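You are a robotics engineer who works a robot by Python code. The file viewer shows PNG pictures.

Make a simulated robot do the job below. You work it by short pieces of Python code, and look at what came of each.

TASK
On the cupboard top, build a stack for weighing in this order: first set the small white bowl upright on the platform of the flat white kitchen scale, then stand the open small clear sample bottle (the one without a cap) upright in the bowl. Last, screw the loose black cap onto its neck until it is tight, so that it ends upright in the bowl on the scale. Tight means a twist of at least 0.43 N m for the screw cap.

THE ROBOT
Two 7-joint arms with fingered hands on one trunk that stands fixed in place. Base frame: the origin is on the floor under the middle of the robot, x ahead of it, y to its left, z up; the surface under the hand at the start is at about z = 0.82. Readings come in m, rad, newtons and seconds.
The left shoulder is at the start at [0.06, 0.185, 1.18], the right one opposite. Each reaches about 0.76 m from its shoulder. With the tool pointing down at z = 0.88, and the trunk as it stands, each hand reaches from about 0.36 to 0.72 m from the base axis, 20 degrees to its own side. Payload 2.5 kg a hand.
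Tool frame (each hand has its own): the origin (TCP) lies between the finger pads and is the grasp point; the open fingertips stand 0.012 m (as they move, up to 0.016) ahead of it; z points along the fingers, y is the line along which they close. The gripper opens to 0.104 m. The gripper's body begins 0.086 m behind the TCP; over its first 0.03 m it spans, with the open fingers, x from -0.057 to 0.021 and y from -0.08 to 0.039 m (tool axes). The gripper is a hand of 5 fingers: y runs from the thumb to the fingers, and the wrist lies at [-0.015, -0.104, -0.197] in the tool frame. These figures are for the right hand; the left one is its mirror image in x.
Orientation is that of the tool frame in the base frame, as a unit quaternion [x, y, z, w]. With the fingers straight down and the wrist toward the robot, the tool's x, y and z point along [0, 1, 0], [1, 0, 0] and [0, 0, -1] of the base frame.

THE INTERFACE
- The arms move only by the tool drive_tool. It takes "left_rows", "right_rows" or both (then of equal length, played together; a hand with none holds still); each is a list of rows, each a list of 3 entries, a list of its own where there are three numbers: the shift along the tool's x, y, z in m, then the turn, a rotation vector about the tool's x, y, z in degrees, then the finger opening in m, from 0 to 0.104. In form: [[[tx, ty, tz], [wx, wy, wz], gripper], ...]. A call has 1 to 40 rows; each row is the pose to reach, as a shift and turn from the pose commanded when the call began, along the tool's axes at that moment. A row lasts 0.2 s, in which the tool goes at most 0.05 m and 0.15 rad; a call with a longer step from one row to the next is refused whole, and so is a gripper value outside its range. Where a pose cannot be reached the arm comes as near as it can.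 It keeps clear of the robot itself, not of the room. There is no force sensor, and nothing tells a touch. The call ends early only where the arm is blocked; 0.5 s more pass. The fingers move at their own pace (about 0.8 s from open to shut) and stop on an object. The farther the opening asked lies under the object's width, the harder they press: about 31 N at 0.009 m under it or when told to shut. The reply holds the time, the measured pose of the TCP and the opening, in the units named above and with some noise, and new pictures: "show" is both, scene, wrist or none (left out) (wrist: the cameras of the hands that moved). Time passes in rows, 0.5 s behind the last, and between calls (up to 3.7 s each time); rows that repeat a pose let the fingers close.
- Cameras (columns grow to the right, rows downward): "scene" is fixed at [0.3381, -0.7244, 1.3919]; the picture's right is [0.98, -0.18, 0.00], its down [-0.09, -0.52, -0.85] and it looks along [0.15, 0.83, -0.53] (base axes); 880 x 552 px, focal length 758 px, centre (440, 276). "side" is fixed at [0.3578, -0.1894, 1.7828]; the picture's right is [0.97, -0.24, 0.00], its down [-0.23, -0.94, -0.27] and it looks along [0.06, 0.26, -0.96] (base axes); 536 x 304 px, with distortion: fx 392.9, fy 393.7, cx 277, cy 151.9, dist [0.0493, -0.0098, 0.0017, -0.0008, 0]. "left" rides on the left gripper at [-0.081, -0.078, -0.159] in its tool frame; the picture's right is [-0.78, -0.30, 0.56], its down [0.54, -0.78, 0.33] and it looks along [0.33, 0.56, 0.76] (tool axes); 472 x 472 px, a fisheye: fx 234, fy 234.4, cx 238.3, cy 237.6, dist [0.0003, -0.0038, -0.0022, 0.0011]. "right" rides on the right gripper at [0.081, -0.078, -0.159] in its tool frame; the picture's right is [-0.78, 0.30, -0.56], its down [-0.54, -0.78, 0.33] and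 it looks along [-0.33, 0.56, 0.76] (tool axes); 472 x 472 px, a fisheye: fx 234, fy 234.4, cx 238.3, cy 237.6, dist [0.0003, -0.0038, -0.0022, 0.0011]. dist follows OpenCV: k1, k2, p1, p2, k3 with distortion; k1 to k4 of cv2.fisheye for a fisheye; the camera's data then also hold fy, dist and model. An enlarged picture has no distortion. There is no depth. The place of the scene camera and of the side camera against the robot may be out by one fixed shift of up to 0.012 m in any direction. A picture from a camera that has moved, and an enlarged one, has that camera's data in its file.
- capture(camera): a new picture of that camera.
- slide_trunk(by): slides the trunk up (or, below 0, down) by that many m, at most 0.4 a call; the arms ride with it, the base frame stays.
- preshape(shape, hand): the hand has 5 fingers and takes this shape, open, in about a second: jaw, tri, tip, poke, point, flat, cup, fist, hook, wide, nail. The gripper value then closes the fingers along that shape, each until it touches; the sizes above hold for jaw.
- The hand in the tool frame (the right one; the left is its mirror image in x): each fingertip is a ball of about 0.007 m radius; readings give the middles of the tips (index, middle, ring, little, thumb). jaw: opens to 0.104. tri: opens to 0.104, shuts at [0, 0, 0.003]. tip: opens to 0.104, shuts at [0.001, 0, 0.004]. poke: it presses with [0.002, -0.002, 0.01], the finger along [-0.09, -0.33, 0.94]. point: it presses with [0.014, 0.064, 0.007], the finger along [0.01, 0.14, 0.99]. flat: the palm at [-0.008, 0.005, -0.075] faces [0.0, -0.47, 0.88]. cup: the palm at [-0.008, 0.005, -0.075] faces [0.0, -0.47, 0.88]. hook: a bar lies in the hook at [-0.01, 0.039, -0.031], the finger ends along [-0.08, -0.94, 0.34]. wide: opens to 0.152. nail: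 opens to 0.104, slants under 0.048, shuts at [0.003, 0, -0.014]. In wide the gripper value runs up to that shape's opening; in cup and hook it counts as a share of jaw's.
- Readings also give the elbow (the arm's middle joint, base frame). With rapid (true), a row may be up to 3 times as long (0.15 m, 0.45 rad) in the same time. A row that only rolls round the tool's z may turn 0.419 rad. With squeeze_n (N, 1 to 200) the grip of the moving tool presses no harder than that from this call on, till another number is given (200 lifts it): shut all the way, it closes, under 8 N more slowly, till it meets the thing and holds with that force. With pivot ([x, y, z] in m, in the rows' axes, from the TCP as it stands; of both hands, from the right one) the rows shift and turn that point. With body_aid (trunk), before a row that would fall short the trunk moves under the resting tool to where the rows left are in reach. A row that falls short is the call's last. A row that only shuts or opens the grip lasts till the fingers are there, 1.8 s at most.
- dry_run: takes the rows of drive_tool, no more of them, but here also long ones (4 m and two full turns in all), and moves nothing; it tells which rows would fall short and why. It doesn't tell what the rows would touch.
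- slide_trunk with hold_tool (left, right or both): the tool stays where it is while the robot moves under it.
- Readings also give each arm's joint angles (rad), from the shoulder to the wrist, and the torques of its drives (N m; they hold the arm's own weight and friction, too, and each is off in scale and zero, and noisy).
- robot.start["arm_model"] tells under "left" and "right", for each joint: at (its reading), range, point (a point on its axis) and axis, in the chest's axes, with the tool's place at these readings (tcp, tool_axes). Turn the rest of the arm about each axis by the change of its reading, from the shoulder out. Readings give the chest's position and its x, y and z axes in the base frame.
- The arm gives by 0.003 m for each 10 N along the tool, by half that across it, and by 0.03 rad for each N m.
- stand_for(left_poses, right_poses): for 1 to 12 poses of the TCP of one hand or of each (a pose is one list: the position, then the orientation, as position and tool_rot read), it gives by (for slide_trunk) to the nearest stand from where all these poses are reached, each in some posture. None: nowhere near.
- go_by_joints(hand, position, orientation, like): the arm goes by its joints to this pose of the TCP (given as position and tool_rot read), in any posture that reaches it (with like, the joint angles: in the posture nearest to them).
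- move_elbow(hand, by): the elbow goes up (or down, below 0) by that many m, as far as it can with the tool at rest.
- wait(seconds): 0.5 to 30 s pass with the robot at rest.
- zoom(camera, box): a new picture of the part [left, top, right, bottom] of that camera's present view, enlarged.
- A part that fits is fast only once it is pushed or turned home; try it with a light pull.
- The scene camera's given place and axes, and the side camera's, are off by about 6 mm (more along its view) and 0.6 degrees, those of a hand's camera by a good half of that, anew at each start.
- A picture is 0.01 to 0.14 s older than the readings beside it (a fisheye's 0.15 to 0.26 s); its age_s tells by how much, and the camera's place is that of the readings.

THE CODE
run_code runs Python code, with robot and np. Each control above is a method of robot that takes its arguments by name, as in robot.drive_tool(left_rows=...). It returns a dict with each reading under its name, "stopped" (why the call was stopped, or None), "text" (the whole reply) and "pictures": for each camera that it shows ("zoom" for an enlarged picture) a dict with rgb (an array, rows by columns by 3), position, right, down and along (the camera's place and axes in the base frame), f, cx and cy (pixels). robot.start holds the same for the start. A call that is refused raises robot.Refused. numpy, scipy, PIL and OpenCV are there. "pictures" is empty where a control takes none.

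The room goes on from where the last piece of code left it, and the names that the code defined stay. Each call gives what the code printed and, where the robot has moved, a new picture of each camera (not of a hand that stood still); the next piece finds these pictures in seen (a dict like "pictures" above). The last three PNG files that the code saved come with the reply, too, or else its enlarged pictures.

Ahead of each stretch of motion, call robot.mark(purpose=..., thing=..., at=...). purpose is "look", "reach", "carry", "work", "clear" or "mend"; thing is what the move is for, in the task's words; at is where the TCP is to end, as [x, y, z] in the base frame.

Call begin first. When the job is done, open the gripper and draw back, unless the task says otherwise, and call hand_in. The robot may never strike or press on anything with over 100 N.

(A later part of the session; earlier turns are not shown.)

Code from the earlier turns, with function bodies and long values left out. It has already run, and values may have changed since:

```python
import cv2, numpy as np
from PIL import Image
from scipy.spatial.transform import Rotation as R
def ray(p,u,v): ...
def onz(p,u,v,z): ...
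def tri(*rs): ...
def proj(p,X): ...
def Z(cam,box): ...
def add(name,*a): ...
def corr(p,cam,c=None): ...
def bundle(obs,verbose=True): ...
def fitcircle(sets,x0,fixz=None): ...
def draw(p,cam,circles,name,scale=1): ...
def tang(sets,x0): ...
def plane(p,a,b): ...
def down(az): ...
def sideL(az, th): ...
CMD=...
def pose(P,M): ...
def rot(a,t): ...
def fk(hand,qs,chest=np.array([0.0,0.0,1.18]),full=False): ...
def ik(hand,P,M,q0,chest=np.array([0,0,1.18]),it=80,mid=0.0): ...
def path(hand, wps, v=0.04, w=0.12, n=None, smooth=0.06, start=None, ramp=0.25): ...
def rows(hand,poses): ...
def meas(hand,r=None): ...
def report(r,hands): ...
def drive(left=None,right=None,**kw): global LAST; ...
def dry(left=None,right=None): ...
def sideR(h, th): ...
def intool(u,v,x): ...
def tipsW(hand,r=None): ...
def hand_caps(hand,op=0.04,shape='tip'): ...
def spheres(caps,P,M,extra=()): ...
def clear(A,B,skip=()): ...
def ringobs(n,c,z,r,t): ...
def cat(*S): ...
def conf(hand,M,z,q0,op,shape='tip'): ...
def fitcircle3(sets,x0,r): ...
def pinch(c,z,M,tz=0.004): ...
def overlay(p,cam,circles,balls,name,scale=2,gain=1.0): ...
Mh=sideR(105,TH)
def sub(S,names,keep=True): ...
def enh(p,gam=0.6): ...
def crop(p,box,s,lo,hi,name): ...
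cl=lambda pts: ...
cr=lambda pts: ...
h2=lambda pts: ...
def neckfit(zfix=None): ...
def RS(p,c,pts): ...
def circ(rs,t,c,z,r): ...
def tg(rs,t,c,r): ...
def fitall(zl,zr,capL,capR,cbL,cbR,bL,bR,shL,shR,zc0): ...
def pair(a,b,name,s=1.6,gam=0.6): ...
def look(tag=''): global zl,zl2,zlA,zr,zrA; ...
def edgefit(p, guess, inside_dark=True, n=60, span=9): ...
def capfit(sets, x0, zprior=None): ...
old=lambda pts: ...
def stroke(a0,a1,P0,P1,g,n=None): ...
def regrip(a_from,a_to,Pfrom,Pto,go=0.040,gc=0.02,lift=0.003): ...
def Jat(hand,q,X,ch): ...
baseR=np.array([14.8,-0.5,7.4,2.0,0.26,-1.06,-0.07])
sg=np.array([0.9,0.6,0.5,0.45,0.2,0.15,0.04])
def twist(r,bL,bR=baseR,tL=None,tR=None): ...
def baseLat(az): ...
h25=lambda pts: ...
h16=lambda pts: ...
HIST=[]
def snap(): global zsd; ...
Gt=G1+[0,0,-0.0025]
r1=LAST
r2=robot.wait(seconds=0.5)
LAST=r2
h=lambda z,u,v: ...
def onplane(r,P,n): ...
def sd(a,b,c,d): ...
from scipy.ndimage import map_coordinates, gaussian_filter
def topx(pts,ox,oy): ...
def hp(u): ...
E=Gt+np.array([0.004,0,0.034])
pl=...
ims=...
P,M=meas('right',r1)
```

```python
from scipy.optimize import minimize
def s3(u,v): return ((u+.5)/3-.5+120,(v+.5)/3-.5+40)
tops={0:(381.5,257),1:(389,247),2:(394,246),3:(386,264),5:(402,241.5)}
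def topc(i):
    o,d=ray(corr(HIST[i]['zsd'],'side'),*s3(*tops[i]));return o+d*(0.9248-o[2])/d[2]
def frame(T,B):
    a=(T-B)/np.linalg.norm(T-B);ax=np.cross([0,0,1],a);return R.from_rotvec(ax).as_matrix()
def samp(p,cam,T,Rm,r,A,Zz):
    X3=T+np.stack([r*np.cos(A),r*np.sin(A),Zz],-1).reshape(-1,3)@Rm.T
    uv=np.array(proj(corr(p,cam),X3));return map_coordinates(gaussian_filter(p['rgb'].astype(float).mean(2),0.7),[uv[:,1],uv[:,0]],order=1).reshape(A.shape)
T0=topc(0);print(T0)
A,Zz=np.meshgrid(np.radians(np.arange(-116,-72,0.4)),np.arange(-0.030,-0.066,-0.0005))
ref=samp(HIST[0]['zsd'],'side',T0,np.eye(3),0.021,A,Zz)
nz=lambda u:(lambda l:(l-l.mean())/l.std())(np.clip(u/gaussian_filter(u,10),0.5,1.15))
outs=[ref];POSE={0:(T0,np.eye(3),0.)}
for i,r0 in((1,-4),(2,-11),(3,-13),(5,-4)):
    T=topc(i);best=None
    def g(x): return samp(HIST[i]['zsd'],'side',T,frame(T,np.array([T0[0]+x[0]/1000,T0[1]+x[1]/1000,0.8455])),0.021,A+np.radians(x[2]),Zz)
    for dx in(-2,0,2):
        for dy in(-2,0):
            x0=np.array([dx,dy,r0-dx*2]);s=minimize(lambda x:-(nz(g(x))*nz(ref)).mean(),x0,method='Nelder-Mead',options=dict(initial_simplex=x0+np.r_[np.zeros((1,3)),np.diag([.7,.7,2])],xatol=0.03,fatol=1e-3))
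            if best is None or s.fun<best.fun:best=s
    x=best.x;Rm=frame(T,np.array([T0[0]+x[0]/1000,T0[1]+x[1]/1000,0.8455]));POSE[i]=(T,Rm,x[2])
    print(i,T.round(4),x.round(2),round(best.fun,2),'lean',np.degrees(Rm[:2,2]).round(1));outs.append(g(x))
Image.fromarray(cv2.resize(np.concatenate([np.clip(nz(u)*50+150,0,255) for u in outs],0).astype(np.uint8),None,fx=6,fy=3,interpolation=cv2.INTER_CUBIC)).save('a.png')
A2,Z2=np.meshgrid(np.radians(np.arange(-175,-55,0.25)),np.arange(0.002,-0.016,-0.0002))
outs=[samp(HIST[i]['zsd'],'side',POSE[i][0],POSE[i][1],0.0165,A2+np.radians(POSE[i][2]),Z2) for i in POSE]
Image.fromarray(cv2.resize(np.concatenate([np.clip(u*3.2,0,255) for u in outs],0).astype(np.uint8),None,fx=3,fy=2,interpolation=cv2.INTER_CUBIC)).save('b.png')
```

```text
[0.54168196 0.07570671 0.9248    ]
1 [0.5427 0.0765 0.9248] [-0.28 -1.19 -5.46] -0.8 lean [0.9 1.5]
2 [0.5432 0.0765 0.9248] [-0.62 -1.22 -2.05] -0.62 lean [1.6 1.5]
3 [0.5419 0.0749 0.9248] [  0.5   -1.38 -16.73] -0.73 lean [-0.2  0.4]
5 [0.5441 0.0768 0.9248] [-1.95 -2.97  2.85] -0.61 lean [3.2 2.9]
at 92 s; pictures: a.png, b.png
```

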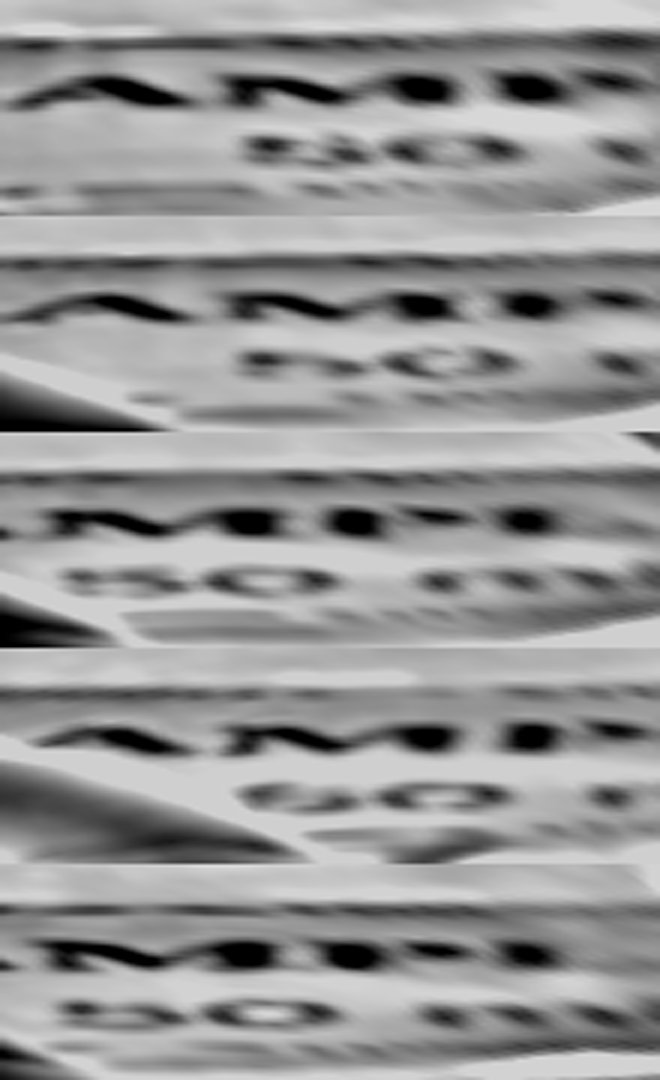

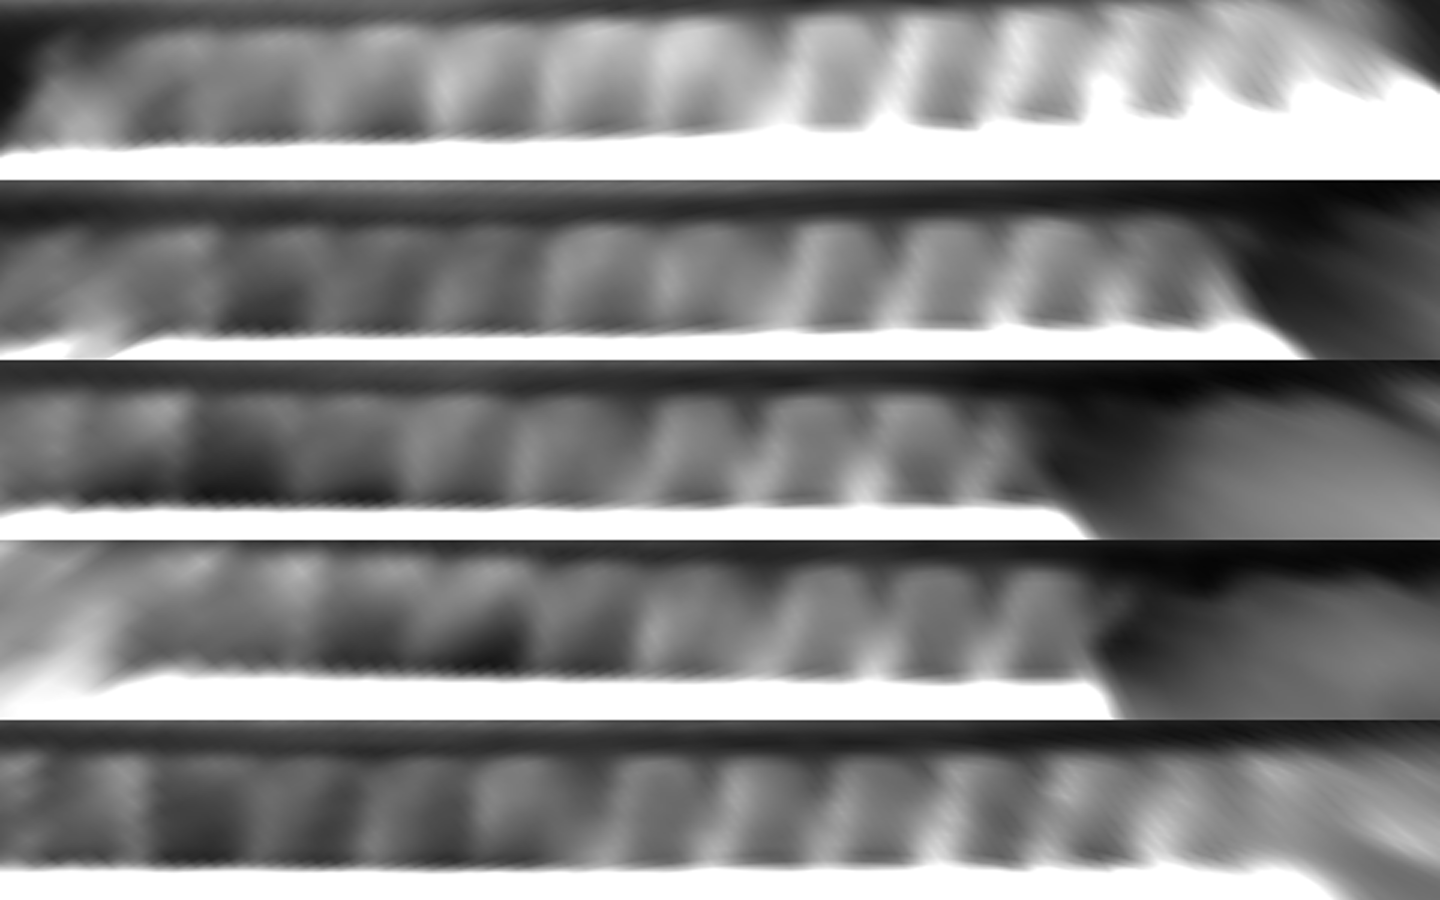

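```python
def skew(v): return np.array([[0,-v[2],v[1]],[v[2],0,-v[0]],[-v[1],v[0],0]])
def est(rs,az,scale_g,bR):
    r=rs[-1];ch=np.array(r['chest position']);C=np.array([0.542,0.0755,0.917]);H=np.array([0.5413,0.0742,0.8934]);B=np.array([0.542,0.0755,0.8455])
    JL=Jat('left',r['left_joint angles'],C,ch);JR=Jat('right',r['right_joint angles'],H,ch)
    dL=np.mean([x['left_joint torques'] for x in rs],0)-baseLat(az);dR=np.mean([x['right_joint torques'] for x in rs],0)-bR
    # unknowns: left wrench at C (6), bottom wrench at B (6); right = -(sum)
    def mv(a,b):
        T=np.eye(6);T[3:,:3]=skew(a-b);return T
    WR=-np.c_[mv(C,H),mv(B,H)]
    rows_=[np.c_[JL.T,np.zeros((7,6))]/sg[:,None],JR.T@WR/sg[:,None]];rhs=[dL/sg,dR/sg]
    N=(scale_g-110)*0.00981
    pb=np.array([0.4*N,0.4*N,0.1,0.012*N,0.012*N,0.008*N]);rows_.append(np.c_[np.zeros((6,6)),np.diag(1/pb)]);rhs.append(np.array([0,0,N-0.56,0,0,0])/pb)
    rows_.append((np.r_[0,0,0,Mh[:,1]]@WR/0.06)[None]);rhs.append([0])
    A=np.concatenate(rows_);b=np.concatenate(rhs);Cv=np.linalg.inv(A.T@A);x=Cv@A.T@b
    print(az,x[:6].round(2),'sd',np.sqrt(np.diag(Cv))[:6].round(2),'res',(A@x-b)[:14].round(1))
bR=(np.array([14.85,-0.45,7.13,2.04,0.23,-0.96,-0.06])+baseR)/2
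print(r1['right_joint torques'])
est([HIST[0]['r']],-11,230,bR);est([HIST[1]['r']],-36,252,bR);est([HIST[2]['r']],-49.5,247,bR);est([r1],-60,301,bR);est([r2],-60,301,bR);est([r1,r2],-60,301,bR);est([HIST[4]['r']],-70,984,bR)
```

```text
[15.63, -0.82, 9.24, 2.01, 0.39, -1.29, -0.17]
-11 [-1.29 -0.15 -1.18 -0.02  0.04  0.01] sd [0.69 0.49 0.63 0.06 0.06 0.06] res [ 0.5 -0.  -1.1 -0.3  0.6 -0.2  0.1  0.2  0.2 -0.6  0.4 -0.1  0.5  0.1]
-36 [-0.32 -1.04 -4.72 -0.06  0.01 -0.26] sd [0.67 0.51 0.62 0.07 0.05 0.06] res [ 1.4 -1.1 -1.5 -0.3 -0.  -1.   0.2  0.1 -0.5 -0.4 -0.6  0.9  0.9 -0.1]
-49.5 [ 0.44 -0.35 -4.2  -0.02 -0.13 -0.45] sd [0.64 0.53 0.6  0.07 0.05 0.06] res [ 1.4 -0.2 -1.8  0.7 -0.4 -1.1  0.3 -0.7 -0.7 -0.9  0.1  0.8  0.5 -0. ]
-60 [-0.65  0.04 -3.62 -0.04 -0.04 -0.51] sd [0.63 0.55 0.63 0.07 0.05 0.06] res [ 0.7 -0.1 -1.8  1.  -0.5 -0.4  0.2  0.6  0.2 -1.8  0.8 -0.  -0.   0.1]
-60 [-1.05 -0.21 -3.31 -0.04 -0.07 -0.5 ] sd [0.63 0.55 0.63 0.07 0.05 0.06] res [ 1.3 -1.  -1.5 -0.  -0.7 -0.8  0.3  0.2 -0.8 -0.6 -0.4  0.2  0.6 -0. ]
-60 [-0.85 -0.08 -3.47 -0.04 -0.06 -0.5 ] sd [0.63 0.55 0.63 0.07 0.05 0.06] res [ 1.  -0.5 -1.6  0.5 -0.6 -0.6  0.3  0.4 -0.3 -1.2  0.2  0.1  0.3  0. ]
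-70 [-6.25  2.05 -4.1  -0.09 -0.13 -0.11] sd [0.7  0.65 0.79 0.12 0.08 0.07] res [ 1.3 -0.1 -1.9  0.6 -0.2  0.   0.1  1.3  0.1 -0.4  1.4 -2.4  0.3  0.4]
at 92 s; pictures: none, as the robot has not moved
```

```python
zt=Mh[:,2];PR0=CMD['right'][0].copy()
pr=[(PR0-zt*d,Mh,g) for d,g in ((0,0.033),(0,0.037),(0.0005,0.043),(0.002,0.051),(0.005,0.058),(0.011,0.060),(0.020,0.060))]
PL0=CMD['left'][0].copy();EL=np.array([0.47,0.15,1.03])
s=np.array([0.06,0.18,0.36,0.56,0.76,0.92,1.0]);sz=np.array([0.16,0.36,0.56,0.74,0.88,0.97,1.0])
pl=[(np.r_[PL0[:2]+(EL-PL0)[:2]*a,PL0[2]+(EL-PL0)[2]*b],down(-70+20*a),0.046+0.03*a) for a,b in zip(s,sz)]
print(dry(left=pl,right=pr))
```

```text
every row is in reach
left fingertips at the last pose, as now bent (base frame): [[0.482, 0.121, 1.026], [0.496, 0.132, 1.026], [0.484, 0.171, 1.085], [0.491, 0.18, 1.092], [0.45, 0.173, 1.027]]
right fingertips at the last pose, as now bent (base frame): [[0.571, 0.066, 0.902], [0.559, 0.004, 0.929], [0.561, -0.011, 0.918], [0.564, -0.022, 0.911], [0.523, 0.053, 0.904]]
{'stopped': None, 'text': 'every row is in reach\nleft fingertips at the last pose, as now bent (base frame): [[0.482, 0.121, 1.026], [0.496, 0.132, 1.026], [0.484, 0.171, 1.085], [0.491, 0.18, 1.092], [0.45, 0.173, 1.027]]\nright fingertips at the last pose, as now bent (base frame): [[0.571, 0.066, 0.902], [0.559, 0.004, 0.929], [0.561, -0.011, 0.918], [0.564, -0.022, 0.911], [0.523, 0.053, 0.904]]', 'every row is in reach': '', 'left fingertips at the last pose, as now bent (base frame)': [[0.482, 0.121, 1.026], [0.496, 0.132, 1.026], [0.484, 0.171, 1.085], [0.491, 0.18, 1.092], [0.45, 0.173, 1.027]], 'right fingertips at the last pose, as now bent (base frame)': [[0.571, 0.066, 0.902], [0.559, 0.004, 0.929], [0.561, -0.011, 0.918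], [0.564, -0.022, 0.911], [0.523, 0.053, 0.904]], 'pictures': {}}
at 92 s; pictures: scene, side
```

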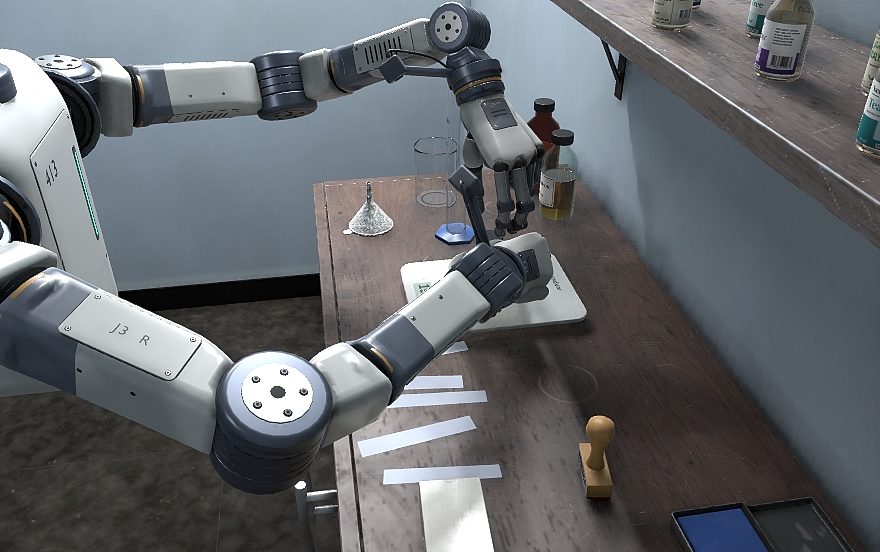

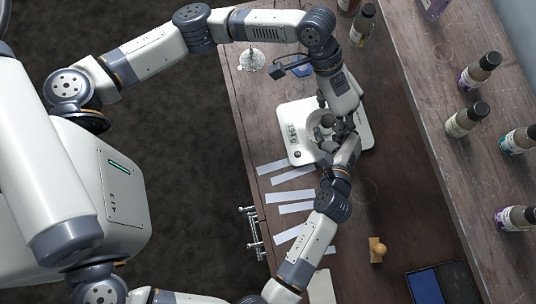

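```python
robot.mark(purpose='clear',thing='sample bottle',at=[float(x) for x in pr[-1][0]])
drive(left=pl,right=pr,squeeze_n=10)
za=Z('right',[140,200,320,400]);zb=Z('side',[272,92,382,172])
Image.fromarray(cv2.resize(enh(za,0.8)['rgb'],None,fx=2,fy=2,interpolation=cv2.INTER_CUBIC)).save('a.png');Image.fromarray(cv2.resize(zb['rgb'],None,fx=2,fy=2,interpolation=cv2.INTER_CUBIC)).save('b.png')
```

```text
t 93.6 stopped None
left pos [0.47   0.1484 1.0295] err mm [ 0.  -1.6 -0.5] rot err deg [ 0.01 -0.36  0.13] grip 0.0761
  q [1.424, 0.846, -0.852, 1.689, 1.578, -1.536, -0.063] tau [12.76, -0.71, 4.33, 0.18, 0.02, 0.57, -0.04] elbow [0.2508, 0.3763, 1.0765]
right pos [0.5474 0.0554 0.9044] err mm [-1.4  0.2  0.4] rot err deg [ 0.01 -0.    0.16] grip 0.0604
  q [1.166, 0.513, -1.244, 1.316, -1.328, 0.588, -2.634] tau [14.89, -0.31, 7.62, 1.64, 0.31, -0.93, -0.12] elbow [0.2871, -0.3006, 1.0007]
  chest [-0.0003, -0.0002, 1.0916]
at 94 s; pictures: scene, right, left, side, a.png, b.png
```

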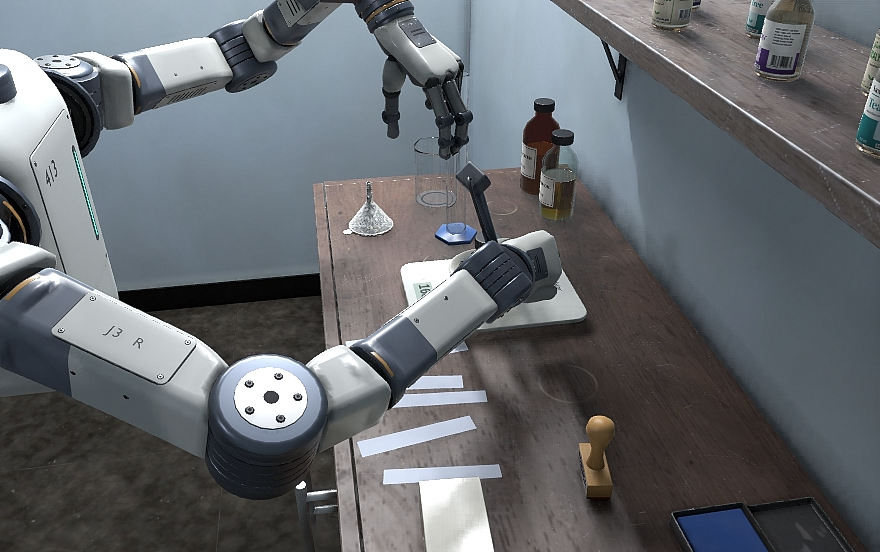

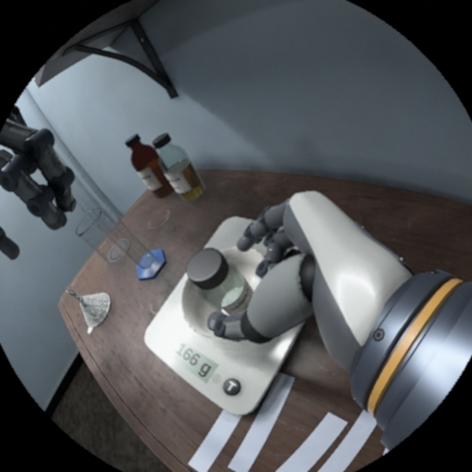

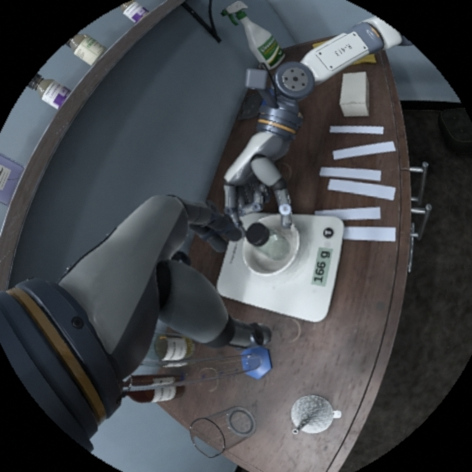

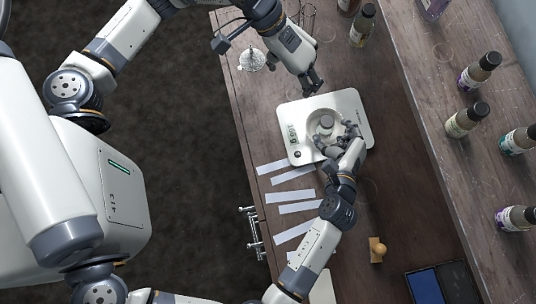

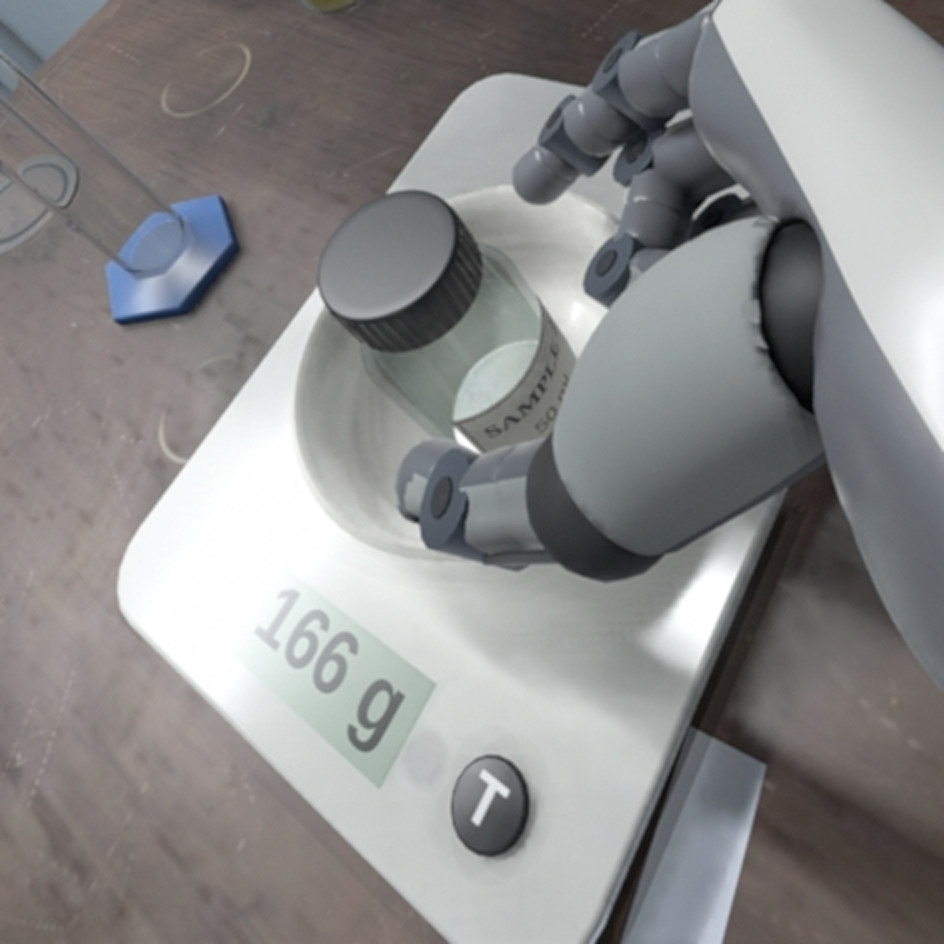

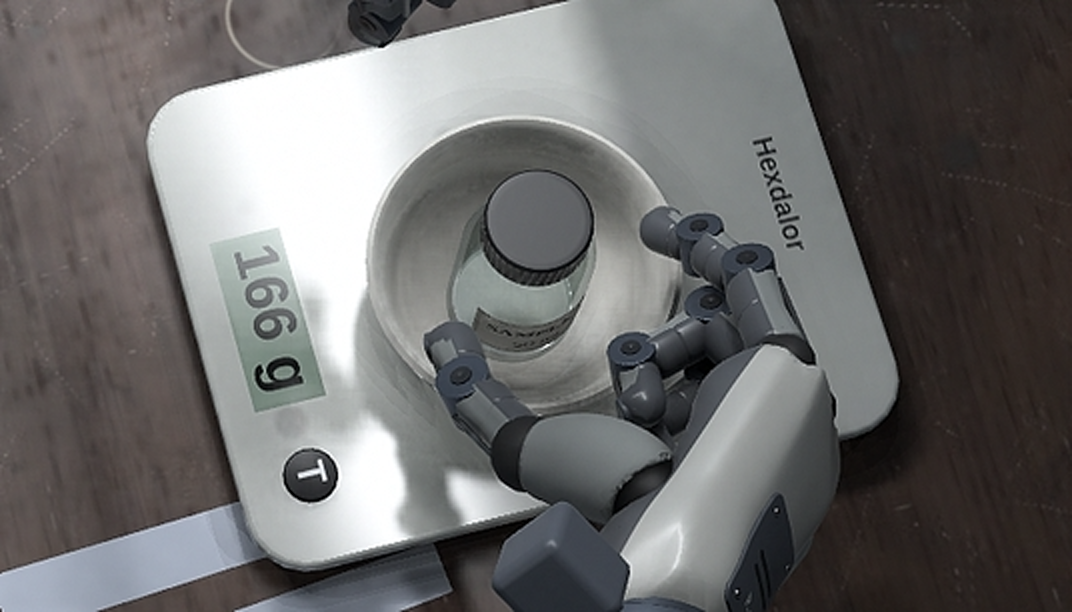

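```python
P0=CMD['right'][0].copy();ER=np.array([0.545,-0.085,1.0]);Cc=P0-zt*0.09
ts=np.array([0.07,0.2,0.38,0.58,0.77,0.92,1.0])
pr=[((1-t)**2*P0+2*t*(1-t)*Cc+t*t*ER,Mh,0.06+0.03*t) for t in ts]
d=dry(right=pr)
if 'every row is in reach' in d['text']:
    robot.mark(purpose='clear',thing='sample bottle',at=[float(x) for x in ER])
    drive(right=pr)
    za=Z('scene',[395,205,595,335]);zb=Z('side',[272,84,382,172]);zc=Z('left',[205,195,355,330])
    Image.fromarray(za['rgb']).save('a.png');Image.fromarray(cv2.resize(zb['rgb'],None,fx=2,fy=2,interpolation=cv2.INTER_CUBIC)).save('b.png');Image.fromarray(cv2.resize(enh(zc,0.8)['rgb'],None,fx=2,fy=2,interpolation=cv2.INTER_CUBIC)).save('c.png')
```

```text
every row is in reach
right fingertips at the last pose, as now bent (base frame): [[0.58, -0.071, 0.998], [0.553, -0.128, 1.018], [0.554, -0.144, 1.009], [0.556, -0.155, 1.003], [0.507, -0.091, 0.998]]
t 95.4 stopped None
right pos [ 0.5456 -0.0828  0.9985] err mm [ 0.6  2.2 -1.5] rot err deg [-0.19 -0.17  0.08] grip 0.0921
  q [1.251, 0.81, -1.033, 1.34, -1.103, 0.942, -2.779] tau [14.26, 0.42, 7.55, 1.02, 0.51, -0.76, -0.09] elbow [0.2525, -0.3697, 1.0409]
  chest [-0.0004, -0.0003, 1.0916]
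at 95 s; pictures: scene, right, side, a.png, b.png, c.png
```

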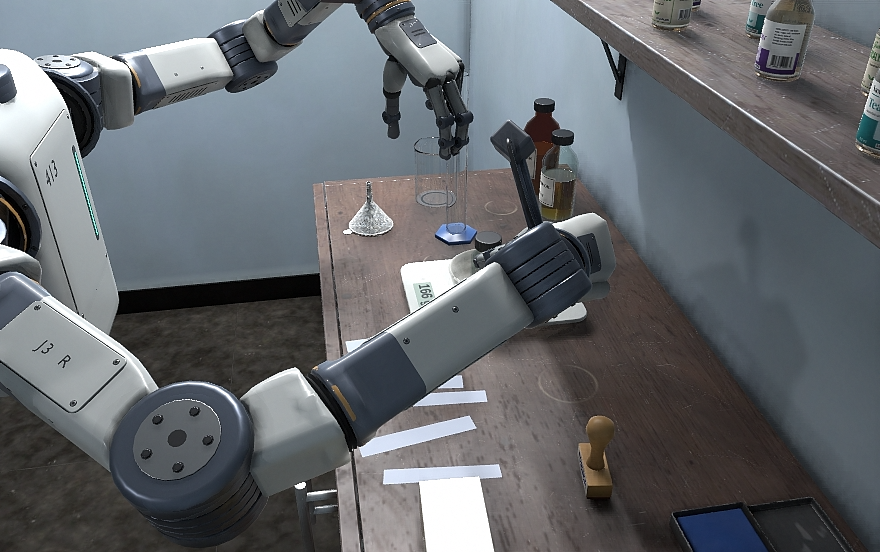

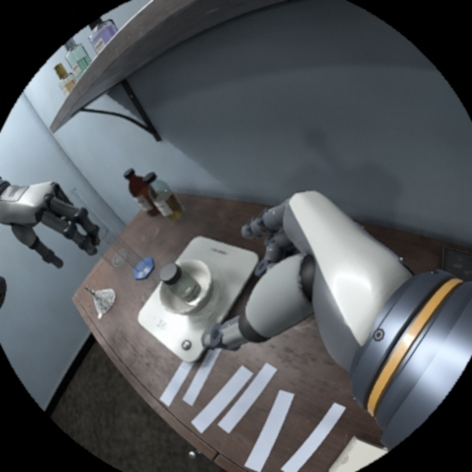

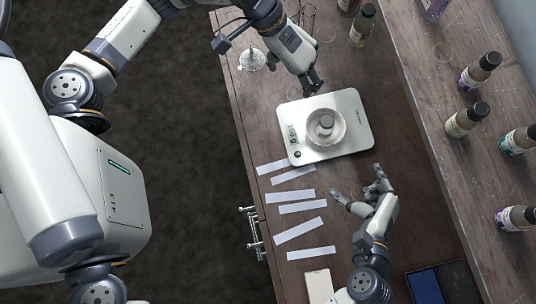

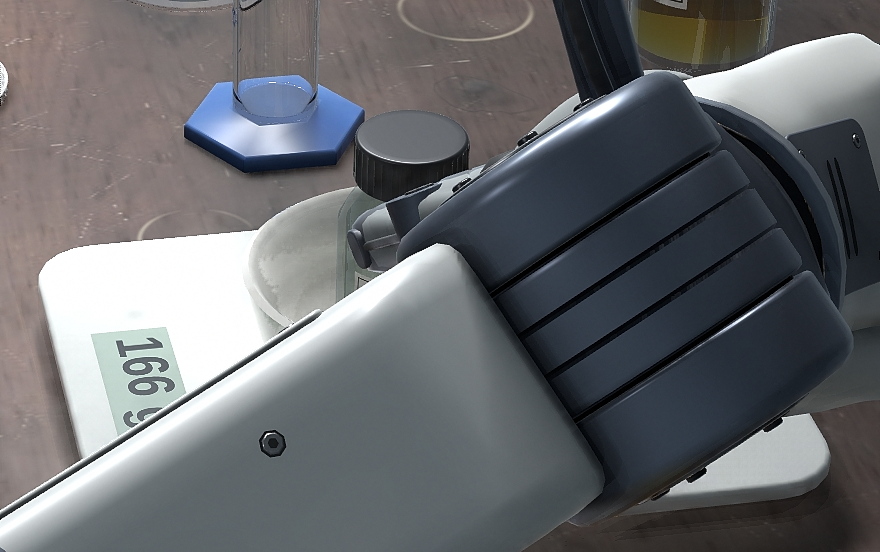

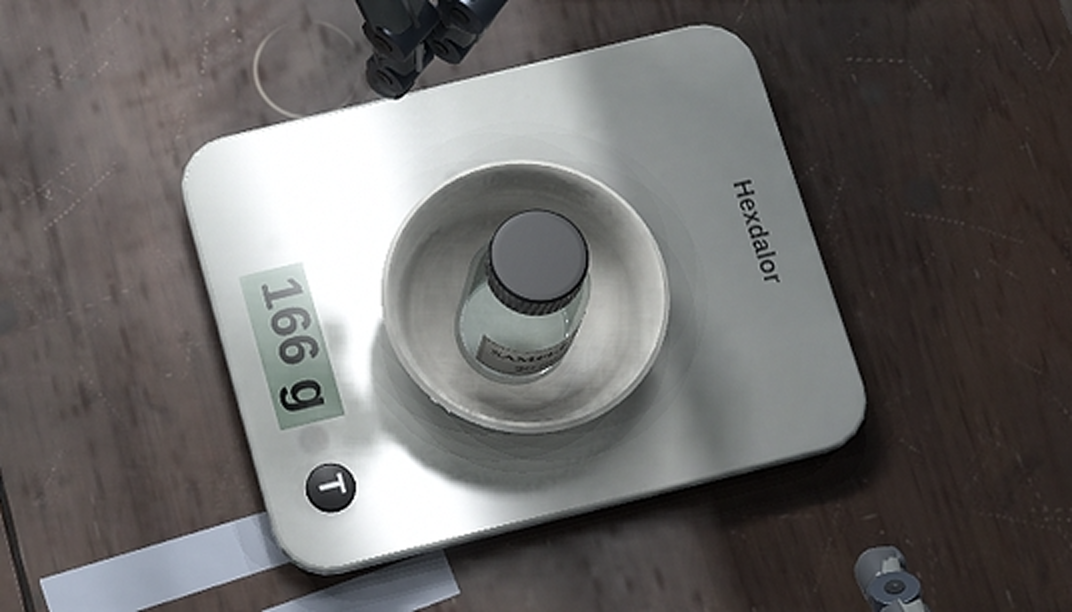

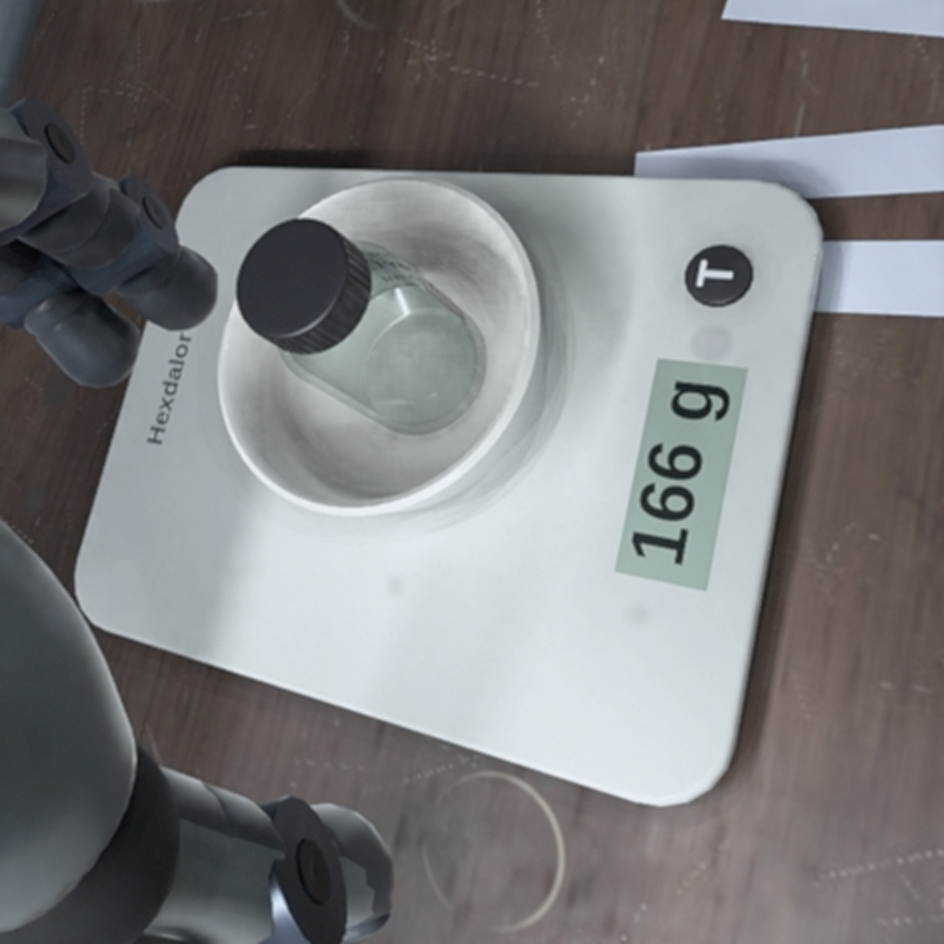

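```python
st=robot.start['pictures']
a=robot.capture(camera='scene')['pictures']['scene']['rgb'];b=robot.capture(camera='side')['pictures']['side']['rgb']
Image.fromarray(np.concatenate([st['scene']['rgb'],a],0)).save('a.png')
Image.fromarray(cv2.resize(np.concatenate([st['side']['rgb'],b],0),None,fx=2,fy=2,interpolation=cv2.INTER_CUBIC)).save('b.png')
zc=Z('right',[148,248,228,328]);Image.fromarray(cv2.resize(zc['rgb'],None,fx=2,fy=2,interpolation=cv2.INTER_CUBIC)).save('c.png')
```

```text
at 95 s; pictures: a.png, b.png, c.png
```

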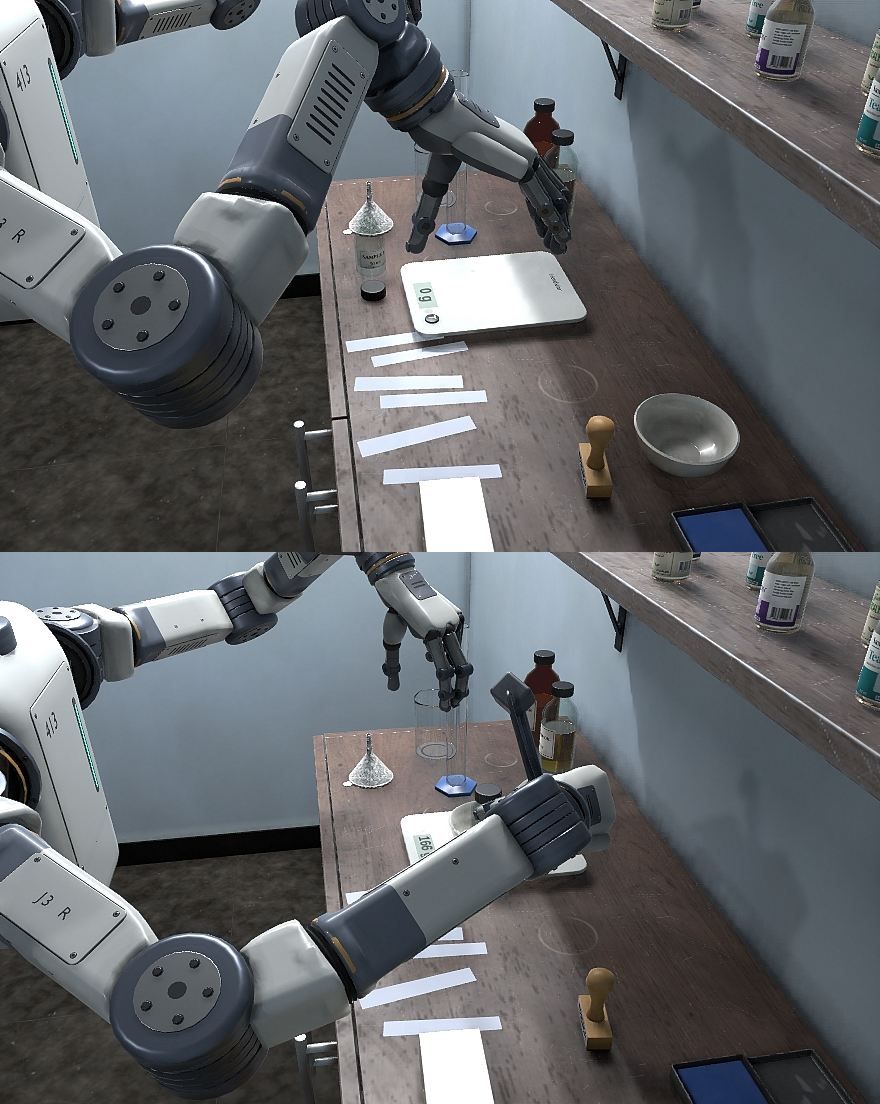

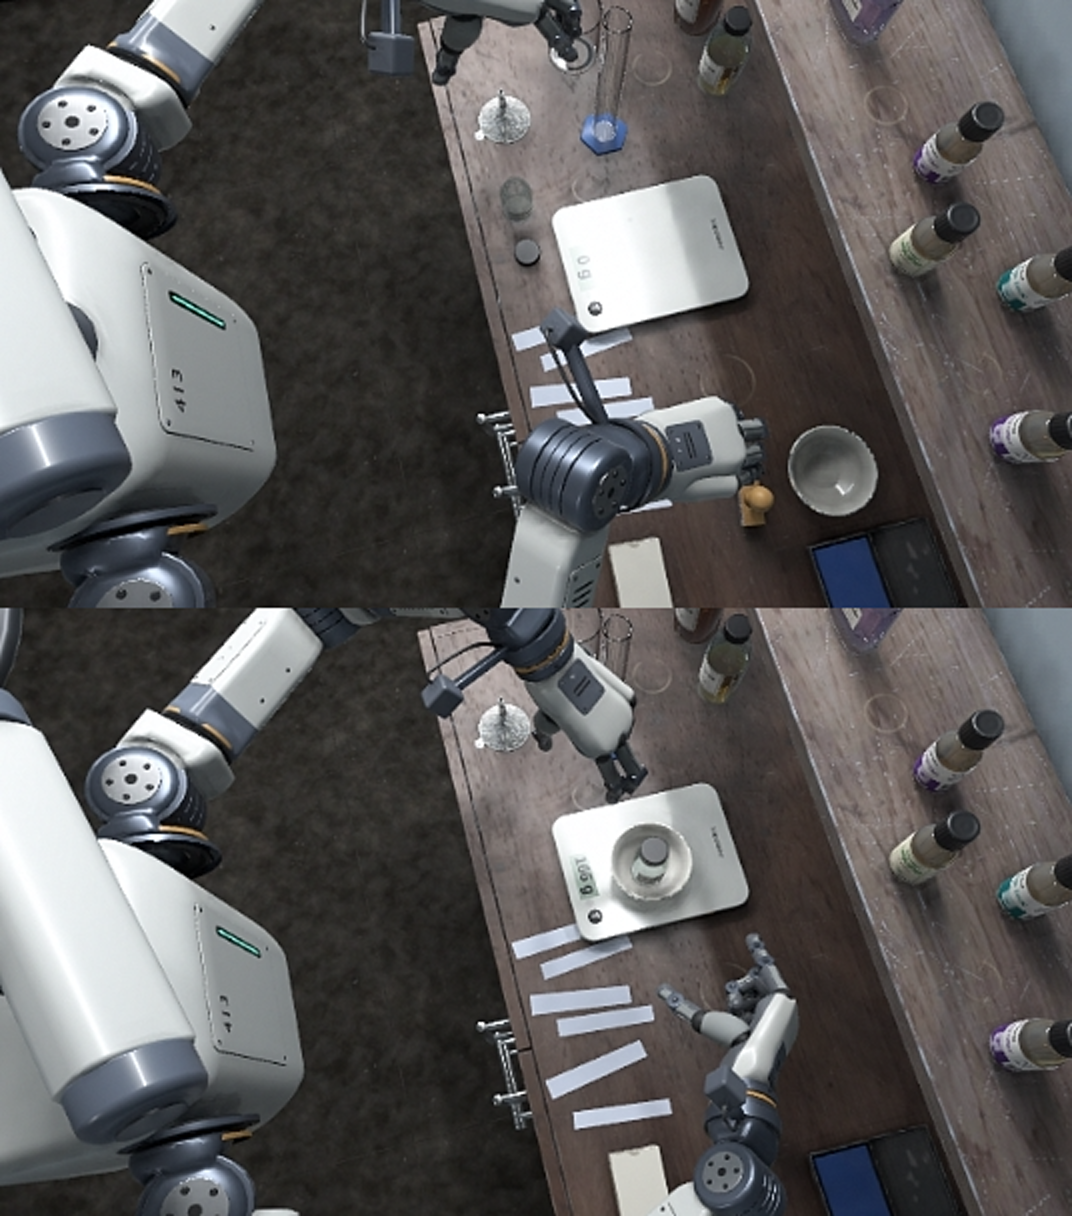

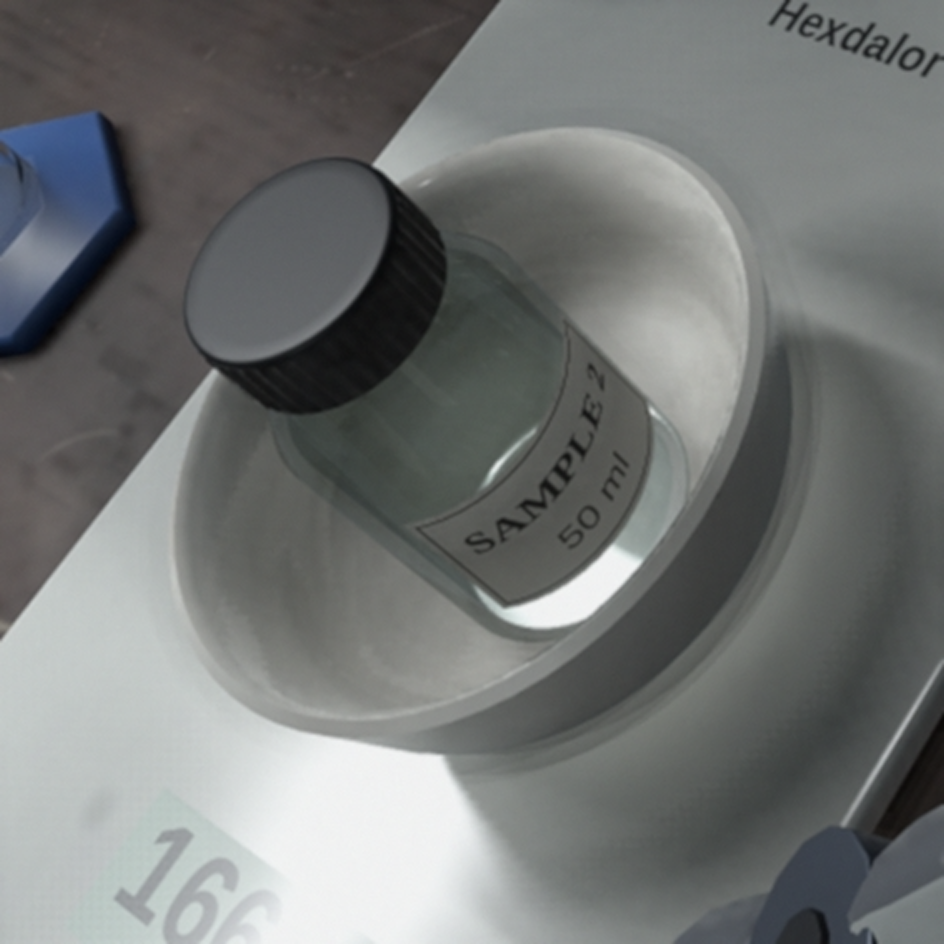

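Request:
hand_in()

```text
Handed in.
```

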